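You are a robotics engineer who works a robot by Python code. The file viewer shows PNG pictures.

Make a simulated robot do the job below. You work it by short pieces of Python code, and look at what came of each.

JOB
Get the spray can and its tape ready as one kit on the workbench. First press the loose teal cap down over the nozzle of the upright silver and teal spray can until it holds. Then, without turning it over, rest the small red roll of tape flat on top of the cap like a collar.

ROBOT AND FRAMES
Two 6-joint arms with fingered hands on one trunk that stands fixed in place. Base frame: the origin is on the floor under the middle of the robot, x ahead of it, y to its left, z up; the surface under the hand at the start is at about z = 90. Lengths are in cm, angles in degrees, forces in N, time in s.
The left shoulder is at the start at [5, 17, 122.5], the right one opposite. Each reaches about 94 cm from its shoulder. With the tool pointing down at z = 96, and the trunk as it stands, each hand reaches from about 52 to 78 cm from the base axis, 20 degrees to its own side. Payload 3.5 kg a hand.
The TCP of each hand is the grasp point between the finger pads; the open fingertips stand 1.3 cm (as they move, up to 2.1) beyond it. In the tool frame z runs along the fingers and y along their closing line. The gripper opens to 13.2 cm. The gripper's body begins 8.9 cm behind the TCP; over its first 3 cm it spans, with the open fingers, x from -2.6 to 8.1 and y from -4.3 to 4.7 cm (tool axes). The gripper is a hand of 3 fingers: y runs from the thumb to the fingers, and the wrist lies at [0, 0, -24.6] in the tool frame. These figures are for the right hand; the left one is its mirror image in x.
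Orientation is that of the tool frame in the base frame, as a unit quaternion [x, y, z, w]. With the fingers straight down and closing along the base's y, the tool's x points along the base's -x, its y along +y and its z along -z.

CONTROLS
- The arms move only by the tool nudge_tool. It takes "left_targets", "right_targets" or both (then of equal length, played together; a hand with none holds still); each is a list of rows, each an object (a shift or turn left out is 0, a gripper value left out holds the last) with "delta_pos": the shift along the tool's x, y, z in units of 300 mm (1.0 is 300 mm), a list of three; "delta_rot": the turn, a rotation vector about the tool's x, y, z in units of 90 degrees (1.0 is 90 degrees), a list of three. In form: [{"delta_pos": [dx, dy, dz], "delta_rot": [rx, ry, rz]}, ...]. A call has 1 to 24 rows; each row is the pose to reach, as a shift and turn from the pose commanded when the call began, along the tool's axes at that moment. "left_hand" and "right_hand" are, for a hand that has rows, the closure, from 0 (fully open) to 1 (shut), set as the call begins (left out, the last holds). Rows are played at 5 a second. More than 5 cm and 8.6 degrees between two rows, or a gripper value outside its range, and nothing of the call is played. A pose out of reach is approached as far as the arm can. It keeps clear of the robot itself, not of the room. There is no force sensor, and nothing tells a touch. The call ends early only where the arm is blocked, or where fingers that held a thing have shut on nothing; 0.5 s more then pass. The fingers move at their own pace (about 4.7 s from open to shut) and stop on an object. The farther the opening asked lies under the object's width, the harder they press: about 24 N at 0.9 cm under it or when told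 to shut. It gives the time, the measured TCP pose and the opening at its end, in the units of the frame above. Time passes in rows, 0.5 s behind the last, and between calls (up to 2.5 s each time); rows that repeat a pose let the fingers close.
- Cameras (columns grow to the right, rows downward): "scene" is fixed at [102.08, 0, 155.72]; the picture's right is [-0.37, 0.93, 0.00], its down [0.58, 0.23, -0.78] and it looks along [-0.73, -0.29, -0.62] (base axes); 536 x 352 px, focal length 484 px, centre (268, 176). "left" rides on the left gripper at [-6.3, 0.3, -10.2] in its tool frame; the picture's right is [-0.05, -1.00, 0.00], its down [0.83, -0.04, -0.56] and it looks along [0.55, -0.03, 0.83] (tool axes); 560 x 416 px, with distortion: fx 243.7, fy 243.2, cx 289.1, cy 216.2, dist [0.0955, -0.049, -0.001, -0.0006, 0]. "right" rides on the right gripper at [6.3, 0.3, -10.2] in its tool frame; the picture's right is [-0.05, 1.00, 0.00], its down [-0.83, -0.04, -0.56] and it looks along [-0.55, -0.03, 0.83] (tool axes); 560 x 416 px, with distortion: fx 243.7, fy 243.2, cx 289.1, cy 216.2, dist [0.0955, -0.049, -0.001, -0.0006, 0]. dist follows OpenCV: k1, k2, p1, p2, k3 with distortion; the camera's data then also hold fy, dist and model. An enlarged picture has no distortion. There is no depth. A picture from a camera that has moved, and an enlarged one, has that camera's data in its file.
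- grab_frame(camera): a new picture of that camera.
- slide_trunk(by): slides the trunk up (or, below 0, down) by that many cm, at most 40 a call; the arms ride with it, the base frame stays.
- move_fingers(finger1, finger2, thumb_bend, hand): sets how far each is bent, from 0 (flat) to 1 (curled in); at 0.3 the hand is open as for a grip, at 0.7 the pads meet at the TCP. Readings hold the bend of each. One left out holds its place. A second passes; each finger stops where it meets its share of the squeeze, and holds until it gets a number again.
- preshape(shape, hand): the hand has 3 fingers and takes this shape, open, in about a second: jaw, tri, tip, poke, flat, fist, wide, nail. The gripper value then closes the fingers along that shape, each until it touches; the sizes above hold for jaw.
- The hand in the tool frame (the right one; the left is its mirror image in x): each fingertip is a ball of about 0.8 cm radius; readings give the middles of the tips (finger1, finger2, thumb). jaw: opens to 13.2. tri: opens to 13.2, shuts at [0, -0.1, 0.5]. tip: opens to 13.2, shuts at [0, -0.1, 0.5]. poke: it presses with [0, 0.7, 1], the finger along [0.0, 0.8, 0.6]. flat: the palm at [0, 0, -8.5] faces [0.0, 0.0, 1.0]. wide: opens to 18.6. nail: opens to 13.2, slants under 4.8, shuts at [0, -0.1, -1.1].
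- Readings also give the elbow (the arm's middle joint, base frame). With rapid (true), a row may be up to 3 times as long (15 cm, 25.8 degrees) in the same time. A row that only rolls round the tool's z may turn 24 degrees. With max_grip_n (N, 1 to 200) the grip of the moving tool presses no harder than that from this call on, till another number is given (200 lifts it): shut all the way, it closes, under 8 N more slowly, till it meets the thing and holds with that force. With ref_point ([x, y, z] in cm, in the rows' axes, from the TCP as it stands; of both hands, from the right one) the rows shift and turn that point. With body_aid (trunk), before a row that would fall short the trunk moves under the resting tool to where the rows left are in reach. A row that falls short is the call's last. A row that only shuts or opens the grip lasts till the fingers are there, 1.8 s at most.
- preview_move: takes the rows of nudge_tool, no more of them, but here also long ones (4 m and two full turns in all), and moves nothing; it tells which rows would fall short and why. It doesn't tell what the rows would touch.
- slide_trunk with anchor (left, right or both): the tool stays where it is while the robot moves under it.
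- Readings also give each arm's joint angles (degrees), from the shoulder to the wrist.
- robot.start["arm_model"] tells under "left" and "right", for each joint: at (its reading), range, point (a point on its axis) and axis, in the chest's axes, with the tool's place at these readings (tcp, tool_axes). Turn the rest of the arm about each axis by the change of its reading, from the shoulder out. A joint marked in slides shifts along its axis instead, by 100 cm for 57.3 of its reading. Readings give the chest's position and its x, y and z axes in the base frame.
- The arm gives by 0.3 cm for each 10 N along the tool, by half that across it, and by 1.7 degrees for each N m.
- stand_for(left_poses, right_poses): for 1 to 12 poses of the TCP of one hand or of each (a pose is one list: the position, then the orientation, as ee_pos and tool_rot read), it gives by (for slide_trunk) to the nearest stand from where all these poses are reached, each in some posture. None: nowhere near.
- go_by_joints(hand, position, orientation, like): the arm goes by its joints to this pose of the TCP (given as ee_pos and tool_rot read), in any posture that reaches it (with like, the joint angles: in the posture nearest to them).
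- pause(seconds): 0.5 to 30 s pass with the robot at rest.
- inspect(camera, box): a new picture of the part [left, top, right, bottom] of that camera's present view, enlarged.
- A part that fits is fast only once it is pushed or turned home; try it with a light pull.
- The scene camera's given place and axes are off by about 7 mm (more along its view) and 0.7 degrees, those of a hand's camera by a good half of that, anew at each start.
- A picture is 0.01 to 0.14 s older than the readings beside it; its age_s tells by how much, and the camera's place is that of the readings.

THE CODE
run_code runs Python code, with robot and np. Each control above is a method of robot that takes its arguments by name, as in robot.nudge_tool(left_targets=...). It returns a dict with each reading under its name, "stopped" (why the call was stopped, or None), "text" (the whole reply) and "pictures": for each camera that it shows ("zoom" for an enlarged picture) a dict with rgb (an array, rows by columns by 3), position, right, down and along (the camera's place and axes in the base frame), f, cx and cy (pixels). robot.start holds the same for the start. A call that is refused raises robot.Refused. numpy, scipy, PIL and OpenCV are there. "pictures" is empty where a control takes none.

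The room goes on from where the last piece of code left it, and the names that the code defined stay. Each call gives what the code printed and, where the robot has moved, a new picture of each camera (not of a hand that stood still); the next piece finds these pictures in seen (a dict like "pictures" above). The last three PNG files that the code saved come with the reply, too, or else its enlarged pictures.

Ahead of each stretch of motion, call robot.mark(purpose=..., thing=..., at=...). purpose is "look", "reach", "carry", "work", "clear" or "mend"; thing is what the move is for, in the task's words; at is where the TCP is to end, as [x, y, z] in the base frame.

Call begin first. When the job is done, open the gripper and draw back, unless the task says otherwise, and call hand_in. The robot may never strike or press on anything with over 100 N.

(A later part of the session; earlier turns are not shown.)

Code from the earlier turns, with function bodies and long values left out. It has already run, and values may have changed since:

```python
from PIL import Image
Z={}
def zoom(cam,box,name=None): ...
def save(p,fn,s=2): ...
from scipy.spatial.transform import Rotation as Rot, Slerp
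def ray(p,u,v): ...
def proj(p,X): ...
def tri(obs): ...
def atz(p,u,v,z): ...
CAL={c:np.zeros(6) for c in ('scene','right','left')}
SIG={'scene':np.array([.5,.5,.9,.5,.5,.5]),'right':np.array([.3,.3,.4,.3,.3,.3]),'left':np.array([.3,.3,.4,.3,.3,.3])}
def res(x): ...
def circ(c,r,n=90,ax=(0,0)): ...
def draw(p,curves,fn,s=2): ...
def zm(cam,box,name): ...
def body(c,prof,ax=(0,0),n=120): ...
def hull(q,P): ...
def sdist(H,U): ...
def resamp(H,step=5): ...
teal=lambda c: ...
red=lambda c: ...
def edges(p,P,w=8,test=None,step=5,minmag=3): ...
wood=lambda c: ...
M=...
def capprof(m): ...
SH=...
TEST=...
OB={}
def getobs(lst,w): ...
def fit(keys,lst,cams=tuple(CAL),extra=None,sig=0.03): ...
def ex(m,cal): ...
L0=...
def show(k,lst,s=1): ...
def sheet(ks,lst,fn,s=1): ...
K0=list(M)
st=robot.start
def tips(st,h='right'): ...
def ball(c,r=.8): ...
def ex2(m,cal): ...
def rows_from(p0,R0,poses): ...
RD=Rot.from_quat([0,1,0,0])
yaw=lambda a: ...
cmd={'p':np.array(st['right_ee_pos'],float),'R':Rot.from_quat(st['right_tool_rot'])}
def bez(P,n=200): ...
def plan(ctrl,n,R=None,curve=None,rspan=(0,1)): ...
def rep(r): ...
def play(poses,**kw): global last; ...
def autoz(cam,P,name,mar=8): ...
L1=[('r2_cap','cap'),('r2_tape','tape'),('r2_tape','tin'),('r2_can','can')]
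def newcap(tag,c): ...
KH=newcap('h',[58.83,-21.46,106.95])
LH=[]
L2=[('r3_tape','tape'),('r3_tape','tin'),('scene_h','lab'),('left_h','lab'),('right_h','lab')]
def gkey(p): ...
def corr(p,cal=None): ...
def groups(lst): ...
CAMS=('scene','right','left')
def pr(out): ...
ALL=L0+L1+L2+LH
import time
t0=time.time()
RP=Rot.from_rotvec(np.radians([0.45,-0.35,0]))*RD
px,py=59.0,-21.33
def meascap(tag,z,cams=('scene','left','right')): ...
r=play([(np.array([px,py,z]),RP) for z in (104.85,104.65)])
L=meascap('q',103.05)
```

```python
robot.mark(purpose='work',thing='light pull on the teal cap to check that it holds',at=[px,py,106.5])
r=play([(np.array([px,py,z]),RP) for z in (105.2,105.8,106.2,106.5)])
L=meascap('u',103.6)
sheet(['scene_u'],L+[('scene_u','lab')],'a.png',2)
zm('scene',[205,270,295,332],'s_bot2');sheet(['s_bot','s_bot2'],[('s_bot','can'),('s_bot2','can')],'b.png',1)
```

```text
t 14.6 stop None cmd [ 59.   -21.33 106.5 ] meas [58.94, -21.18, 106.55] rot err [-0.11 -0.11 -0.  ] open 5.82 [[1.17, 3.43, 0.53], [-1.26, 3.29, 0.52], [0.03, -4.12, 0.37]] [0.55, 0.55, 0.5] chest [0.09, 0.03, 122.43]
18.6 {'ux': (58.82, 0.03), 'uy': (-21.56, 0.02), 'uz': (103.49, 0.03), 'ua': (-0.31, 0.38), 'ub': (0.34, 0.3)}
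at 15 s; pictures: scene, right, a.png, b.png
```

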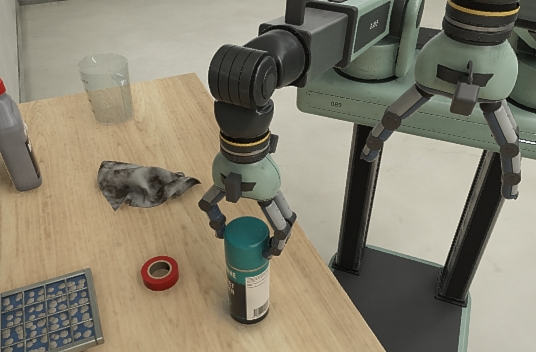

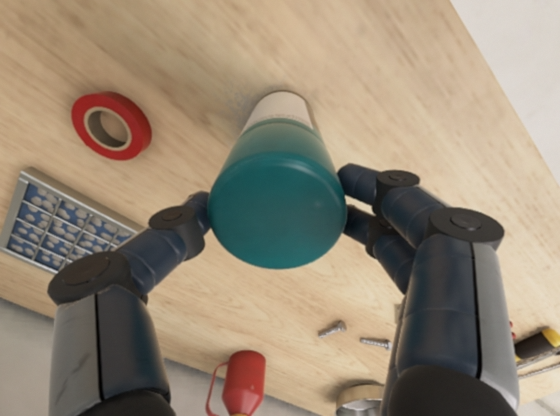

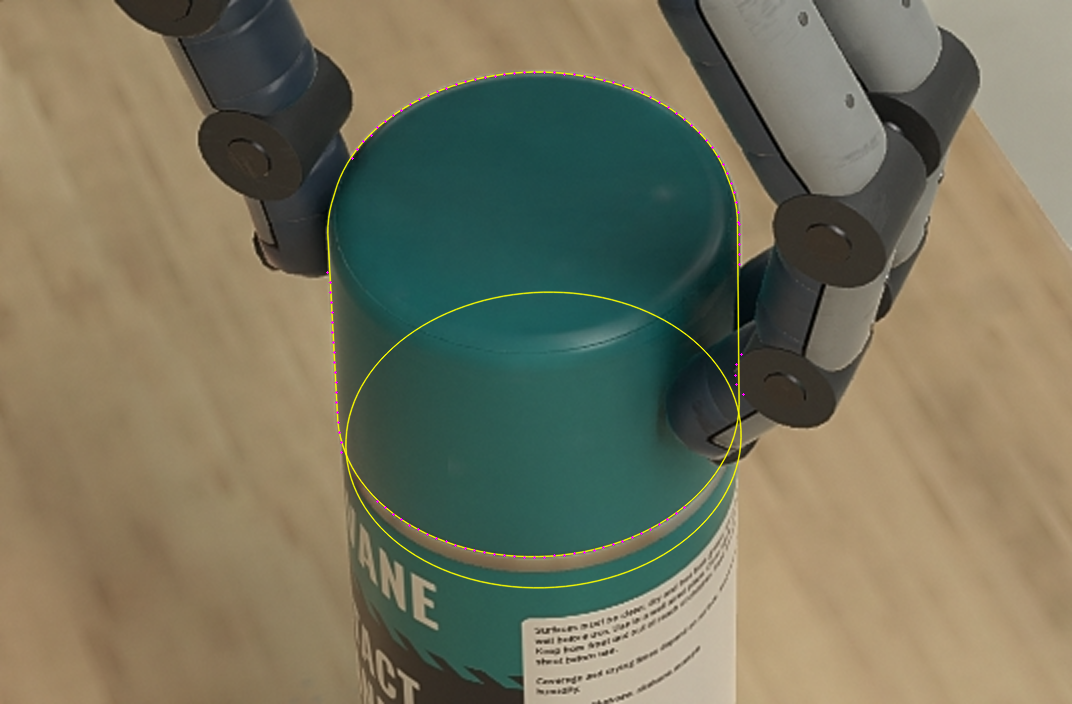

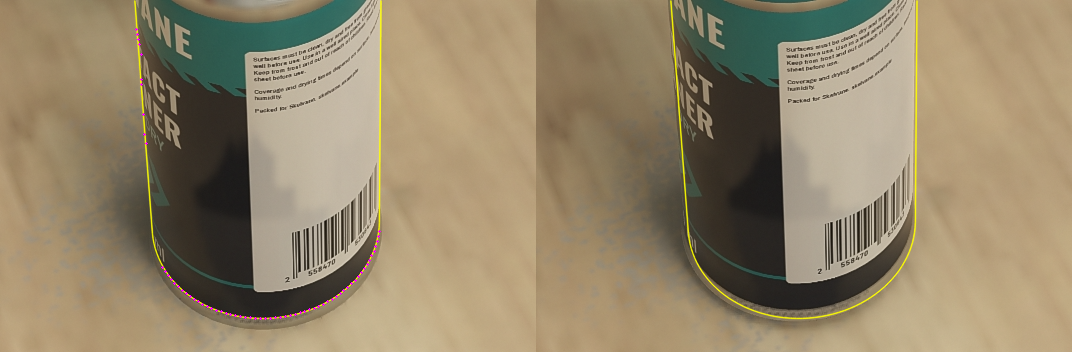

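```python
robot.mark(purpose='carry',thing='capped spray can back onto the workbench',at=[px,py,105.85])
r=play([(np.array([px,py,z]),RP) for z in (106.2,106.0,105.85)])
robot.mark(purpose='clear',thing='teal cap',at=[px,py,105.85])
r=play([(cmd['p'],cmd['R'])],right_hand=0.25)
```

```text
t 15.6 stop None cmd [ 59.   -21.33 105.85] meas [59.03, -21.17, 106.07] rot err [-0.11 -0.11 -0.  ] open 5.82 [[1.17, 3.43, 0.53], [-1.26, 3.29, 0.52], [0.03, -4.12, 0.37]] [0.55, 0.55, 0.5] chest [0.05, 0.04, 122.45]
t 17.1 stop None cmd [ 59.   -21.33 105.85] meas [58.98, -21.27, 105.99] rot err [-0.22 -0.11  0.11] open 9.47 [[1.22, 5.65, 0.59], [-1.27, 5.71, 0.56], [-0.01, -5.87, 0.38]] [0.4, 0.4, 0.42] chest [0.07, 0.04, 122.44]
at 17 s; pictures: scene, right
```

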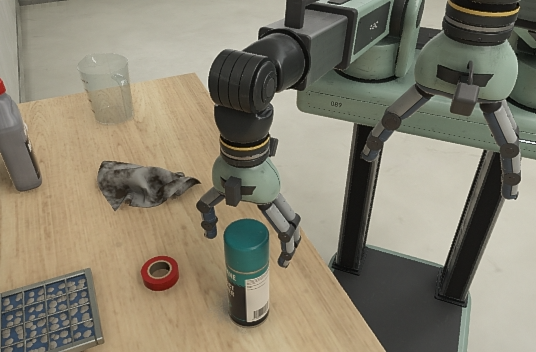

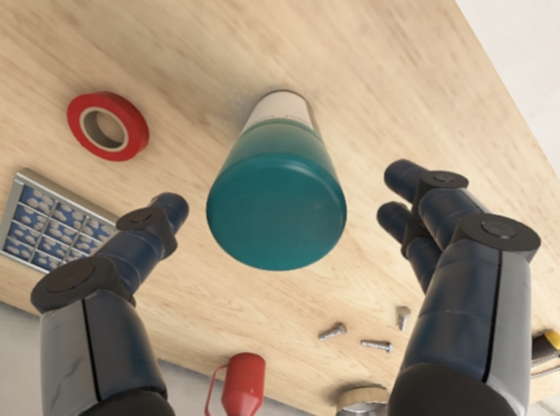

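```python
tg=[58.28,-38.2,91.65]
ps=plan([[px,py,116],[px,py-2,114],[tg[0],tg[1],117],[tg[0],tg[1],113],[tg[0],tg[1],104],tg],17,R=RD)
for p,_ in ps:
    print(p.round(1))
    assert not(-33.5<p[1]<-22.4) or p[2]>110.3
robot.mark(purpose='reach',thing='red roll of tape',at=tg)
r=play(ps)
autoz('scene',SH['tape'](M),'s4_tape',32);autoz('right',SH['tape'](M),'r4_tape',20)
L4=[(k,s) for k in('s4_tape','r4_tape') for s in('tape','tin')]
sheet(['s4_tape','r4_tape'],L4,'a.png')
```

```text
[ 59.  -21.3 106.2]
[ 59.  -21.4 107.2]
[ 59.  -21.5 108.9]
[ 59.  -22.1 111.1]
[ 58.9 -23.9 113.2]
[ 58.8 -27.  114.1]
[ 58.6 -30.5 114.1]
[ 58.5 -34.  112.9]
[ 58.4 -36.5 110.1]
[ 58.3 -37.6 106.6]
[ 58.3 -38.  103. ]
[ 58.3 -38.2  99.8]
[ 58.3 -38.2  97. ]
[ 58.3 -38.2  94.7]
[ 58.3 -38.2  93. ]
[ 58.3 -38.2  92. ]
[ 58.3 -38.2  91.6]
t 20.9 stop None cmd [ 58.28 -38.2   91.65] meas [58.3, -38.11, 91.85] rot err [ 0.11  0.11 -0.  ] open 9.47 [[1.22, 5.65, 0.59], [-1.27, 5.71, 0.56], [-0.01, -5.87, 0.38]] [0.4, 0.4, 0.42] chest [0.07, 0.02, 122.44]
at 21 s; pictures: scene, right, a.png
```

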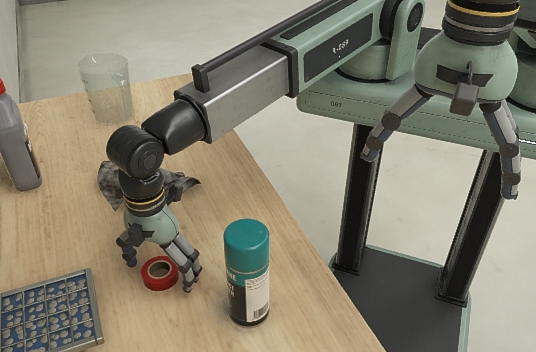

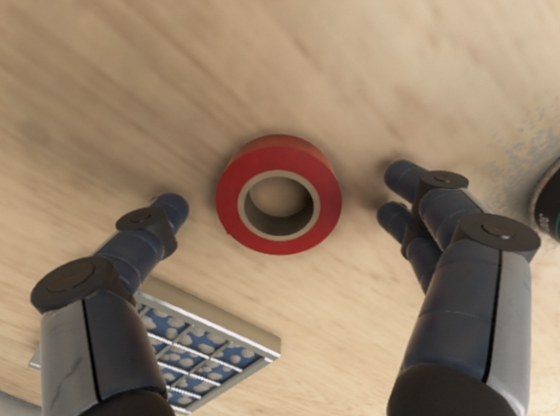

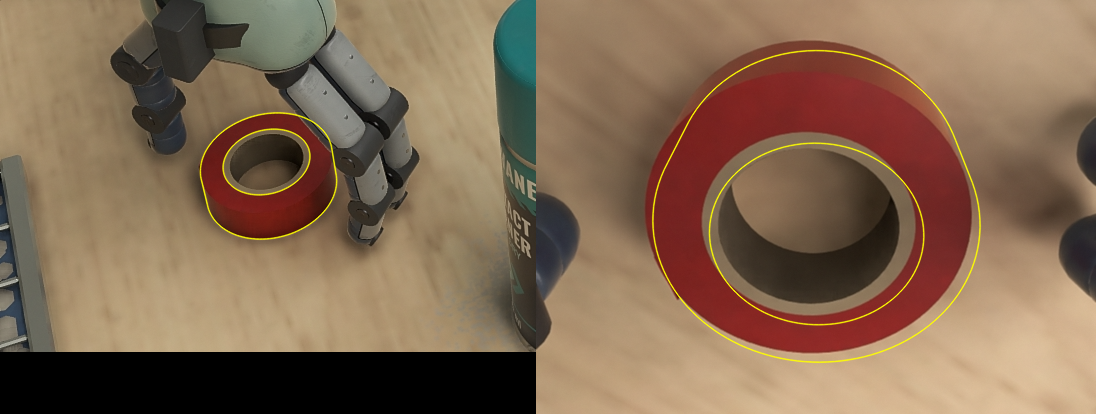

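```python
def newtape(tag,c):
    M.update({tag+'x':c[0],tag+'y':c[1],tag+'z':c[2],tag+'a':0.,tag+'b':0.})
    SH[tag]=lambda m:body([m[tag+'x'],m[tag+'y'],m[tag+'z']],[(m['tR'],0),(m['tR'],m['tH'])],(m[tag+'a'],m[tag+'b']))
    SH[tag+'i']=lambda m:body([m[tag+'x'],m[tag+'y'],m[tag+'z']],[(m['tr'],m['tH'])],(m[tag+'a'],m[tag+'b']))
    TEST[tag]=lambda a,b:red(a)>.25 and red(b)<.2;TEST[tag+'i']=TEST['tin']
    return [tag+s for s in 'xyzab']
K=newtape('T',[M['tx'],M['ty'],M['z0']]);LT=[('r4_tape','T'),('r4_tape','Ti')]
for w in (16,6,3):
    getobs(LT,w);out=fit(K[:3],LT,cams=())
pr(out);print(Z['r4_tape']['position'],Z['r4_tape']['position']-cmd['R'].apply([6.3,.3,-10.2]))
L=meascap('v',103.08,cams=('scene','left'));sheet(['scene_v','left_v'],L,'a.png')
```

```text
0.7 {'Tx': (58.06, 0.01), 'Ty': (-38.52, 0.01), 'Tz': (90.01, 0.02)}
[ 51.86 -38.03 101.95] [ 58.16 -38.33  91.75]
4.2 {'vx': (58.89, 0.04), 'vy': (-21.57, 0.03), 'vz': (103.1, 0.04), 'va': (-0.38, 0.49), 'vb': (0.27, 0.4)}
at 21 s; pictures: a.png
```

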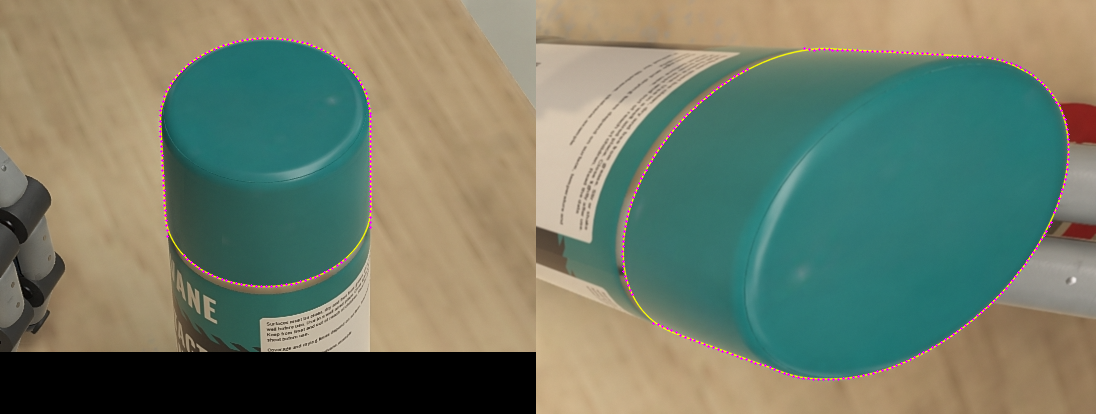

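```python
r=play([(cmd['p']+[0,0,-0.12],RD)],right_hand=1.0,max_grip_n=10)
LT=[]
for c in ('scene','right'):
    autoz(c,SH['T'](M),c+'_T',24);LT+=[(c+'_T','T'),(c+'_T','Ti')]
for w in (16,6,3):
    getobs(LT,w);out=fit(K,LT,cams=groups(LT))
pr(out);sheet(['scene_T','right_T'],LT,'a.png')
```

```text
t 21.7 stop None cmd [ 58.28 -38.2   91.53] meas [58.33, -38.22, 91.61] rot err [ 0.11  0.11 -0.11] open 8.37 [[1.18, 4.91, 0.53], [-1.22, 4.84, 0.52], [-0.01, -5.12, 0.43]] [0.45, 0.46, 0.44] chest [0.07, 0.02, 122.44]
4.1 {'Tx': (58.14, 0.03), 'Ty': (-38.45, 0.03), 'Tz': (90.02, 0.04), 'Ta': (-0.1, 0.28), 'Tb': (0.09, 0.24)}
at 23 s; pictures: scene, right, a.png
```

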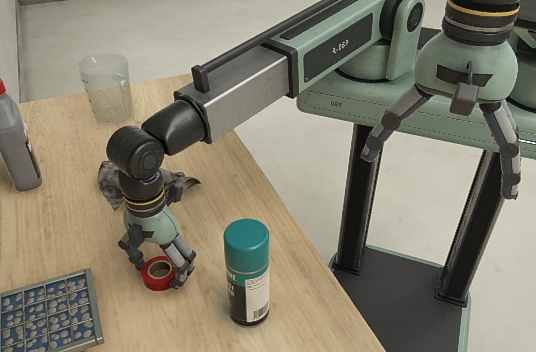

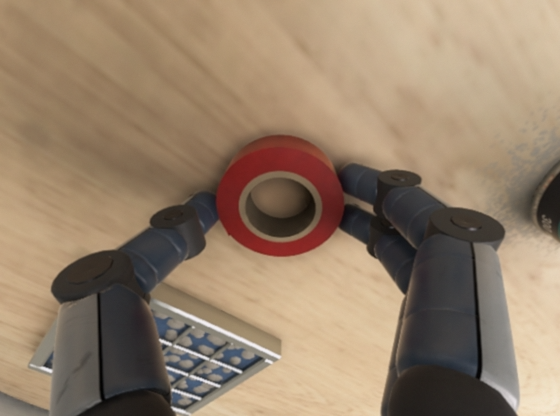

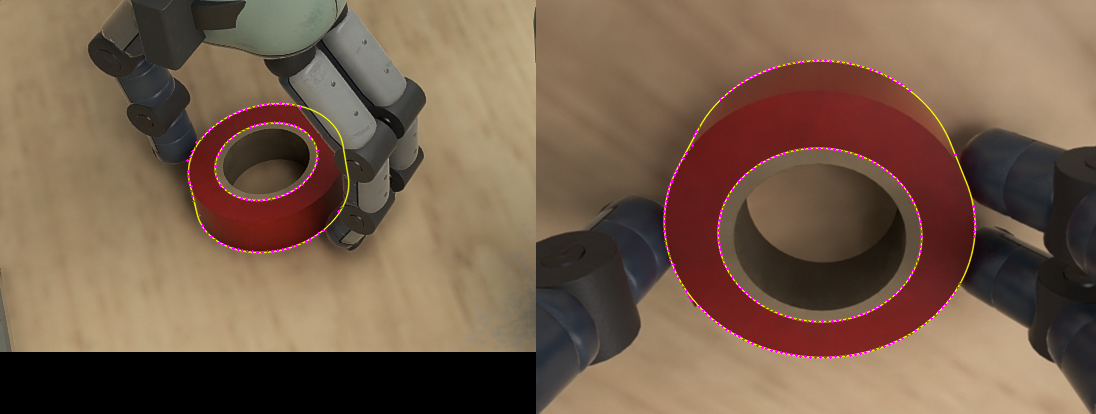

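```python
g=robot.grab_frame(camera='right');print({k:v for k,v in g.items() if k.startswith('right_')})
assert g.get('right_opening',6)<6.5
tg=[59.0,-21.37,109.9];p0=cmd['p']
ps=plan([[p0[0],p0[1],104],[p0[0],p0[1],112],[p0[0],p0[1],116],[tg[0],tg[1]-4,112],[tg[0],tg[1],114],tg],17)
for p,_ in ps:
    print(p.round(1))
    assert not(-33<p[1]<-22.4) or p[2]>110.5
robot.mark(purpose='carry',thing='red roll of tape',at=[tg[0],tg[1],109.05])
r=play(ps)
K=newtape('U',[58.9,-21.55,108.5]);LU=[]
for c in CAMS:
    autoz(c,np.vstack([SH['U'](M),SH['v'](M)]),c+'_U',8);LU+=[(c+'_U','U'),(c+'_U','Ui')]
for w in (16,6,3):
    getobs(LU,w);out=fit(K,LU,cams=groups(LU))
pr(out)
for c,f in zip(CAMS,'abc'): sheet([c+'_U'],LU+[(c+'_U','v')],f+'.png',2)
```

```text
{}
[ 58.3 -38.2  91.8]
[ 58.3 -38.2  92.8]
[ 58.3 -38.2  94.2]
[ 58.3 -38.2  96.3]
[ 58.3 -38.2  98.7]
[ 58.3 -38.1 101.6]
[ 58.3 -37.9 104.7]
[ 58.3 -37.3 107.9]
[ 58.4 -35.7 110.8]
[ 58.5 -32.9 112.5]
[ 58.7 -29.9 113. ]
[ 58.8 -27.  113. ]
[ 58.9 -24.6 112.7]
[ 59.  -22.7 112.1]
[ 59.  -21.6 111.1]
[ 59.  -21.4 110.2]
[ 59.  -21.4 109.9]
t 26.6 stop None cmd [ 59.   -21.37 109.9 ] meas [59.03, -21.21, 110.17] rot err [ 0.    0.   -0.11] open 5.4 [[1.24, 3.25, 0.5], [-1.17, 3.19, 0.49], [-0.02, -3.73, 0.45]] [0.55, 0.55, 0.52] chest [0.08, 0.04, 122.44]
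12.3 {'Ux': (58.86, 0.03), 'Uy': (-21.46, 0.02), 'Uz': (108.44, 0.03), 'Ua': (-0.14, 0.22), 'Ub': (-0.05, 0.2)}
at 27 s; pictures: scene, right, a.png, b.png, c.png
```

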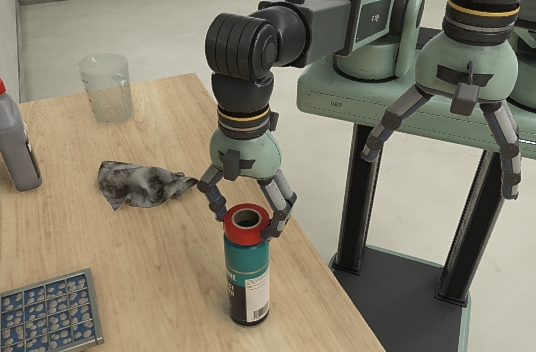

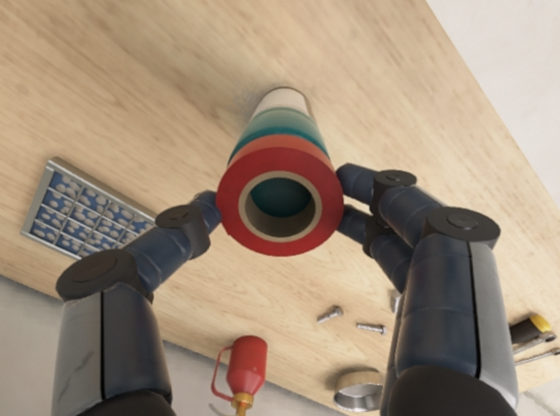

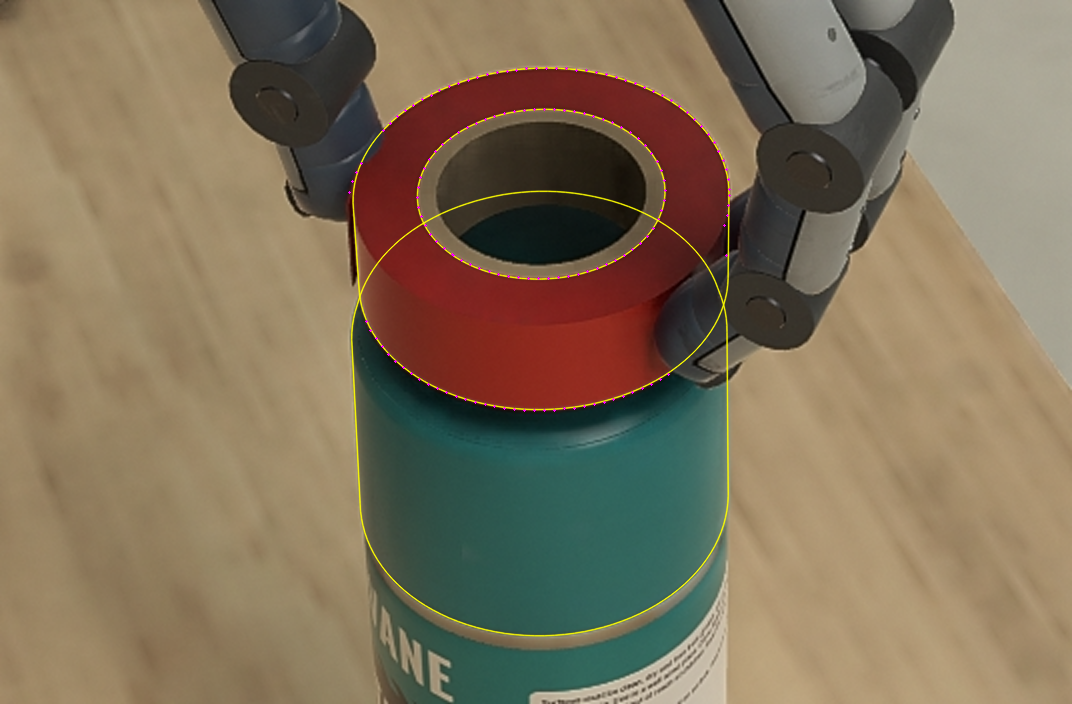

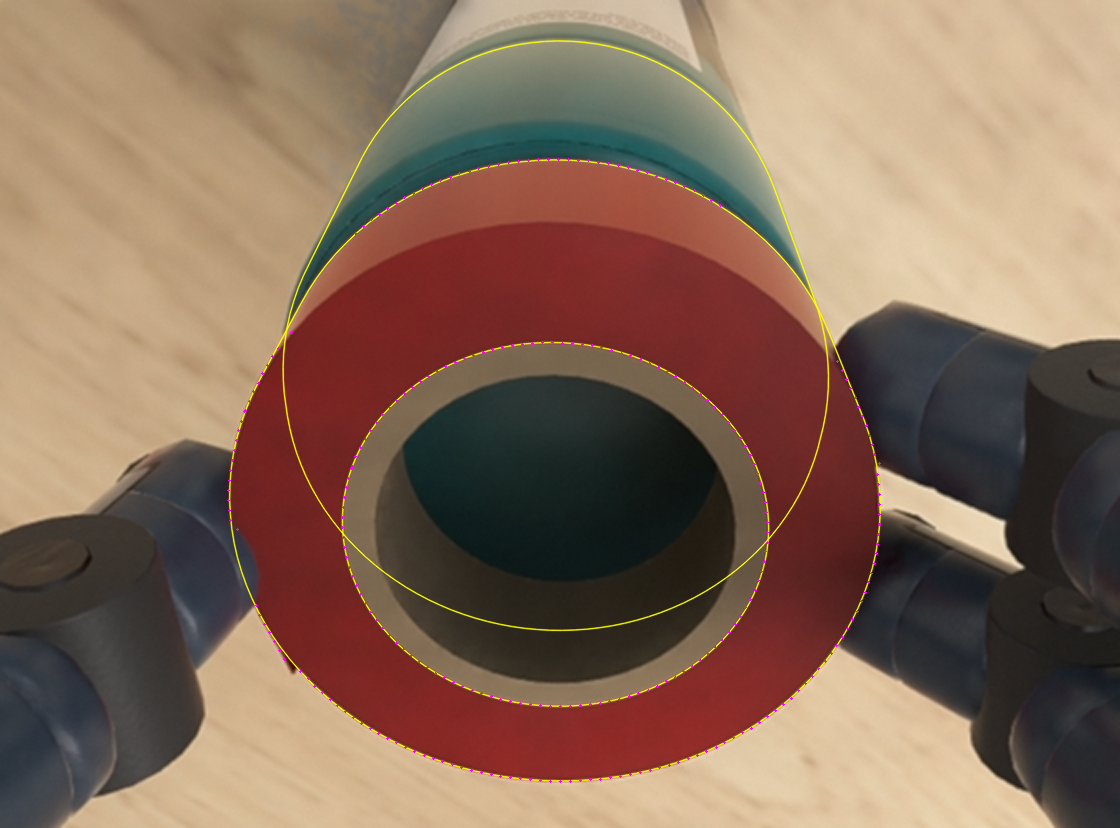

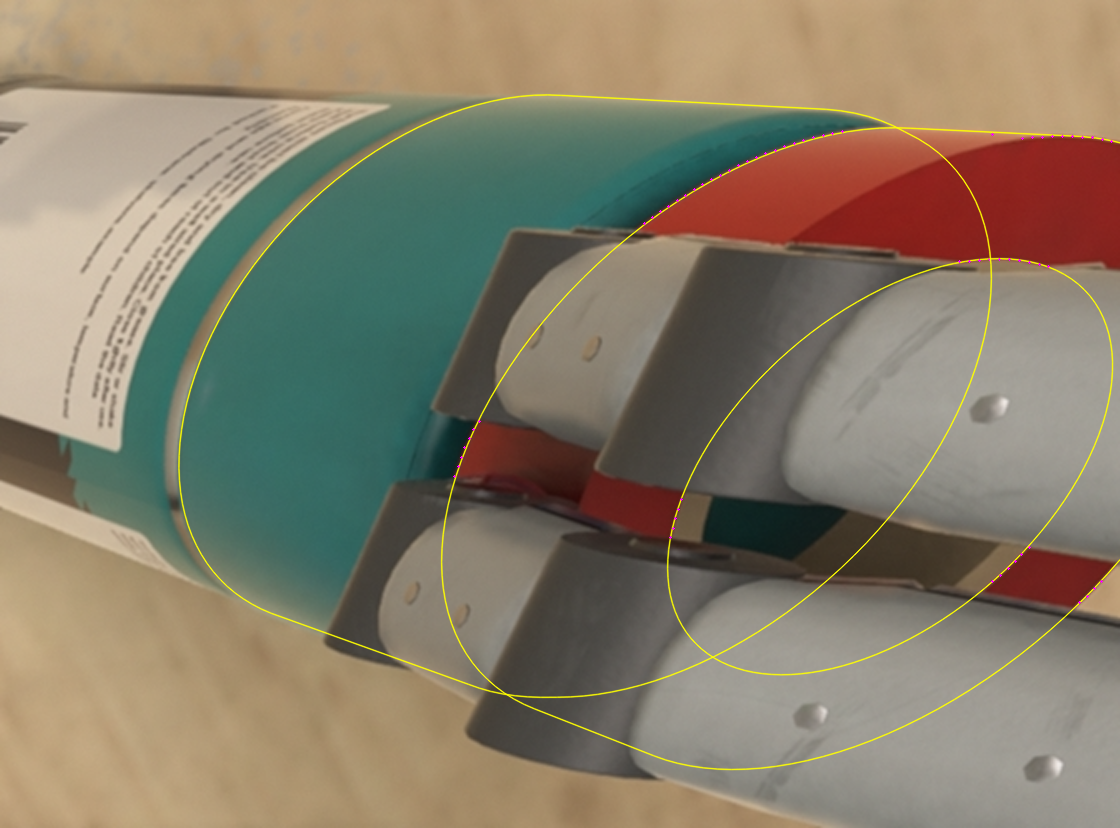

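```python
robot.mark(purpose='carry',thing='red roll of tape onto the cap',at=[59.04,-21.44,109.03])
r=play(plan([[59.04,-21.44,109.03]],4))
robot.mark(purpose='clear',thing='red roll of tape',at=[59.04,-21.44,109.03])
r=play([(cmd['p'],cmd['R'])],right_hand=0.25)
p=zoom('scene',[190,185,310,280])
```

```text
t 27.7 stop None cmd [ 59.04 -21.44 109.03] meas [59.08, -21.43, 109.09] rot err [ 0.    0.   -0.11] open 5.4 [[1.24, 3.25, 0.5], [-1.17, 3.19, 0.49], [-0.02, -3.73, 0.45]] [0.55, 0.55, 0.52] chest [0.07, 0.04, 122.44]
t 29.1 stop None cmd [ 59.04 -21.44 109.03] meas [59.09, -21.44, 109.05] rot err [ 0.    0.   -0.11] open 9.86 [[1.18, 5.71, 0.46], [-1.22, 5.73, 0.61], [-0.05, -5.92, 0.5]] [0.4, 0.4, 0.4] chest [0.07, 0.04, 122.44]
at 29 s; pictures: scene, right, 103_zoom.png
```

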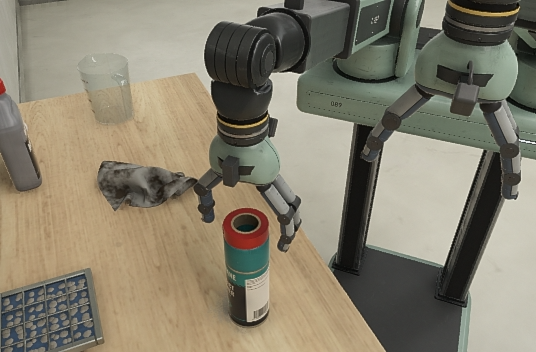

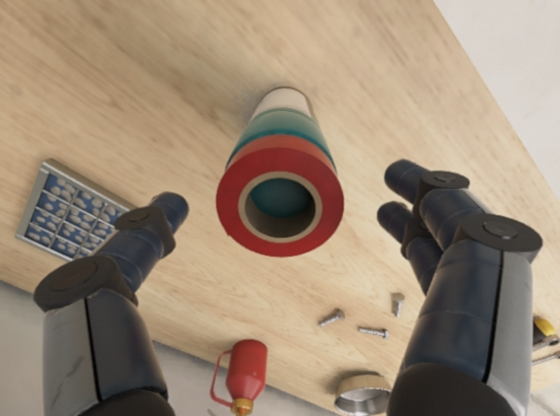

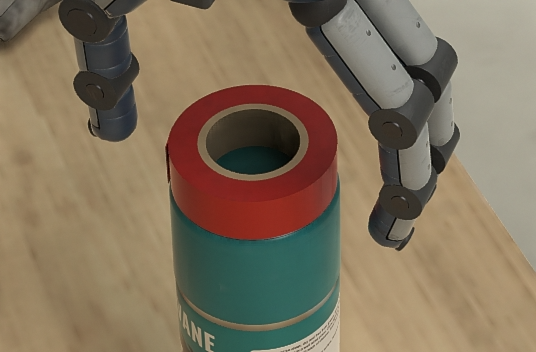

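```python
tg=[56.5,-31,120];p0=cmd['p']
ps=plan([[p0[0],p0[1],116],[p0[0],p0[1],119],tg],9)
print(robot.preview_move(right_targets=rows_from(cmd['p'],cmd['R'],ps))['text'])
robot.mark(purpose='clear',thing='spray can with cap and tape',at=tg)
r=play(ps,right_hand=0.0)
K=newtape('W',[58.9,-21.55,107.7]);LU=[]
for c in CAMS:
    autoz(c,np.vstack([SH['W'](M),SH['can'](M)]),c+'_W',8);LU+=[(c+'_W','W'),(c+'_W','Wi')]
for w in (12,6,3):
    getobs(LU,w);out=fit(K,LU,cams=groups(LU))
pr(out)
sheet([c+'_W' for c in CAMS],[],'a.png')
Image.fromarray(np.hstack([st['pictures']['scene']['rgb'],robot.grab_frame(camera='scene')['pictures']['scene']['rgb']])).save('b.png')
```

```text
every row is in reach
right fingertips at the last pose, as now bent (base frame): [[55.3, -25.3, 119.6], [57.7, -25.3, 119.5], [56.5, -36.9, 119.7]]
t 31.4 stop None cmd [ 56.5 -31.  120. ] meas [56.48, -30.97, 120.15] rot err [ 0.    0.   -0.11] open 13.2 [[1.25, 7.35, 0.51], [-1.29, 7.39, 0.44], [0.08, -7.62, 0.36]] [0.3, 0.3, 0.27] chest [0.07, 0.03, 122.44]
10.0 {'Wx': (58.95, 0.03), 'Wy': (-21.54, 0.02), 'Wz': (107.62, 0.03), 'Wa': (-0.09, 0.23), 'Wb': (0.15, 0.21)}
at 31 s; pictures: scene, right, a.png, b.png
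```

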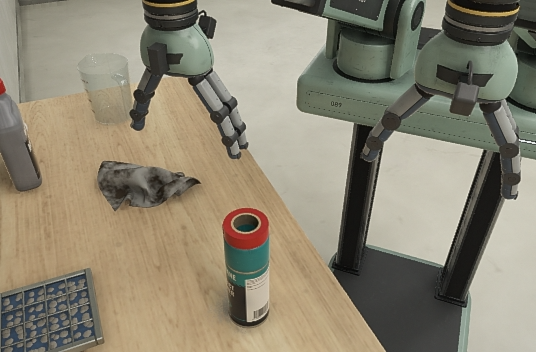

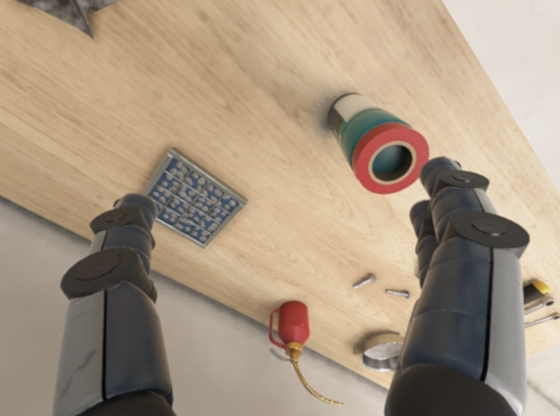

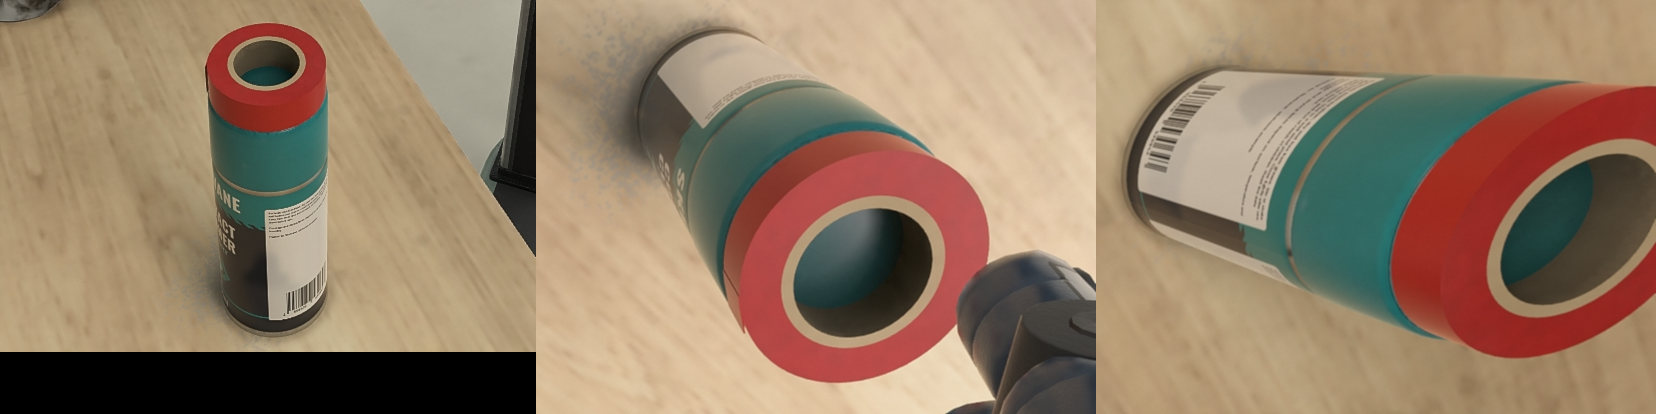

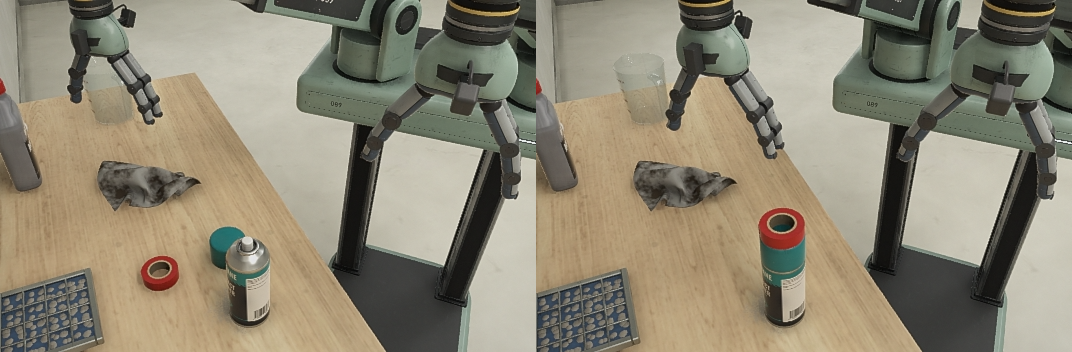

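Request:
hand_in()

```text
Handed in.
```

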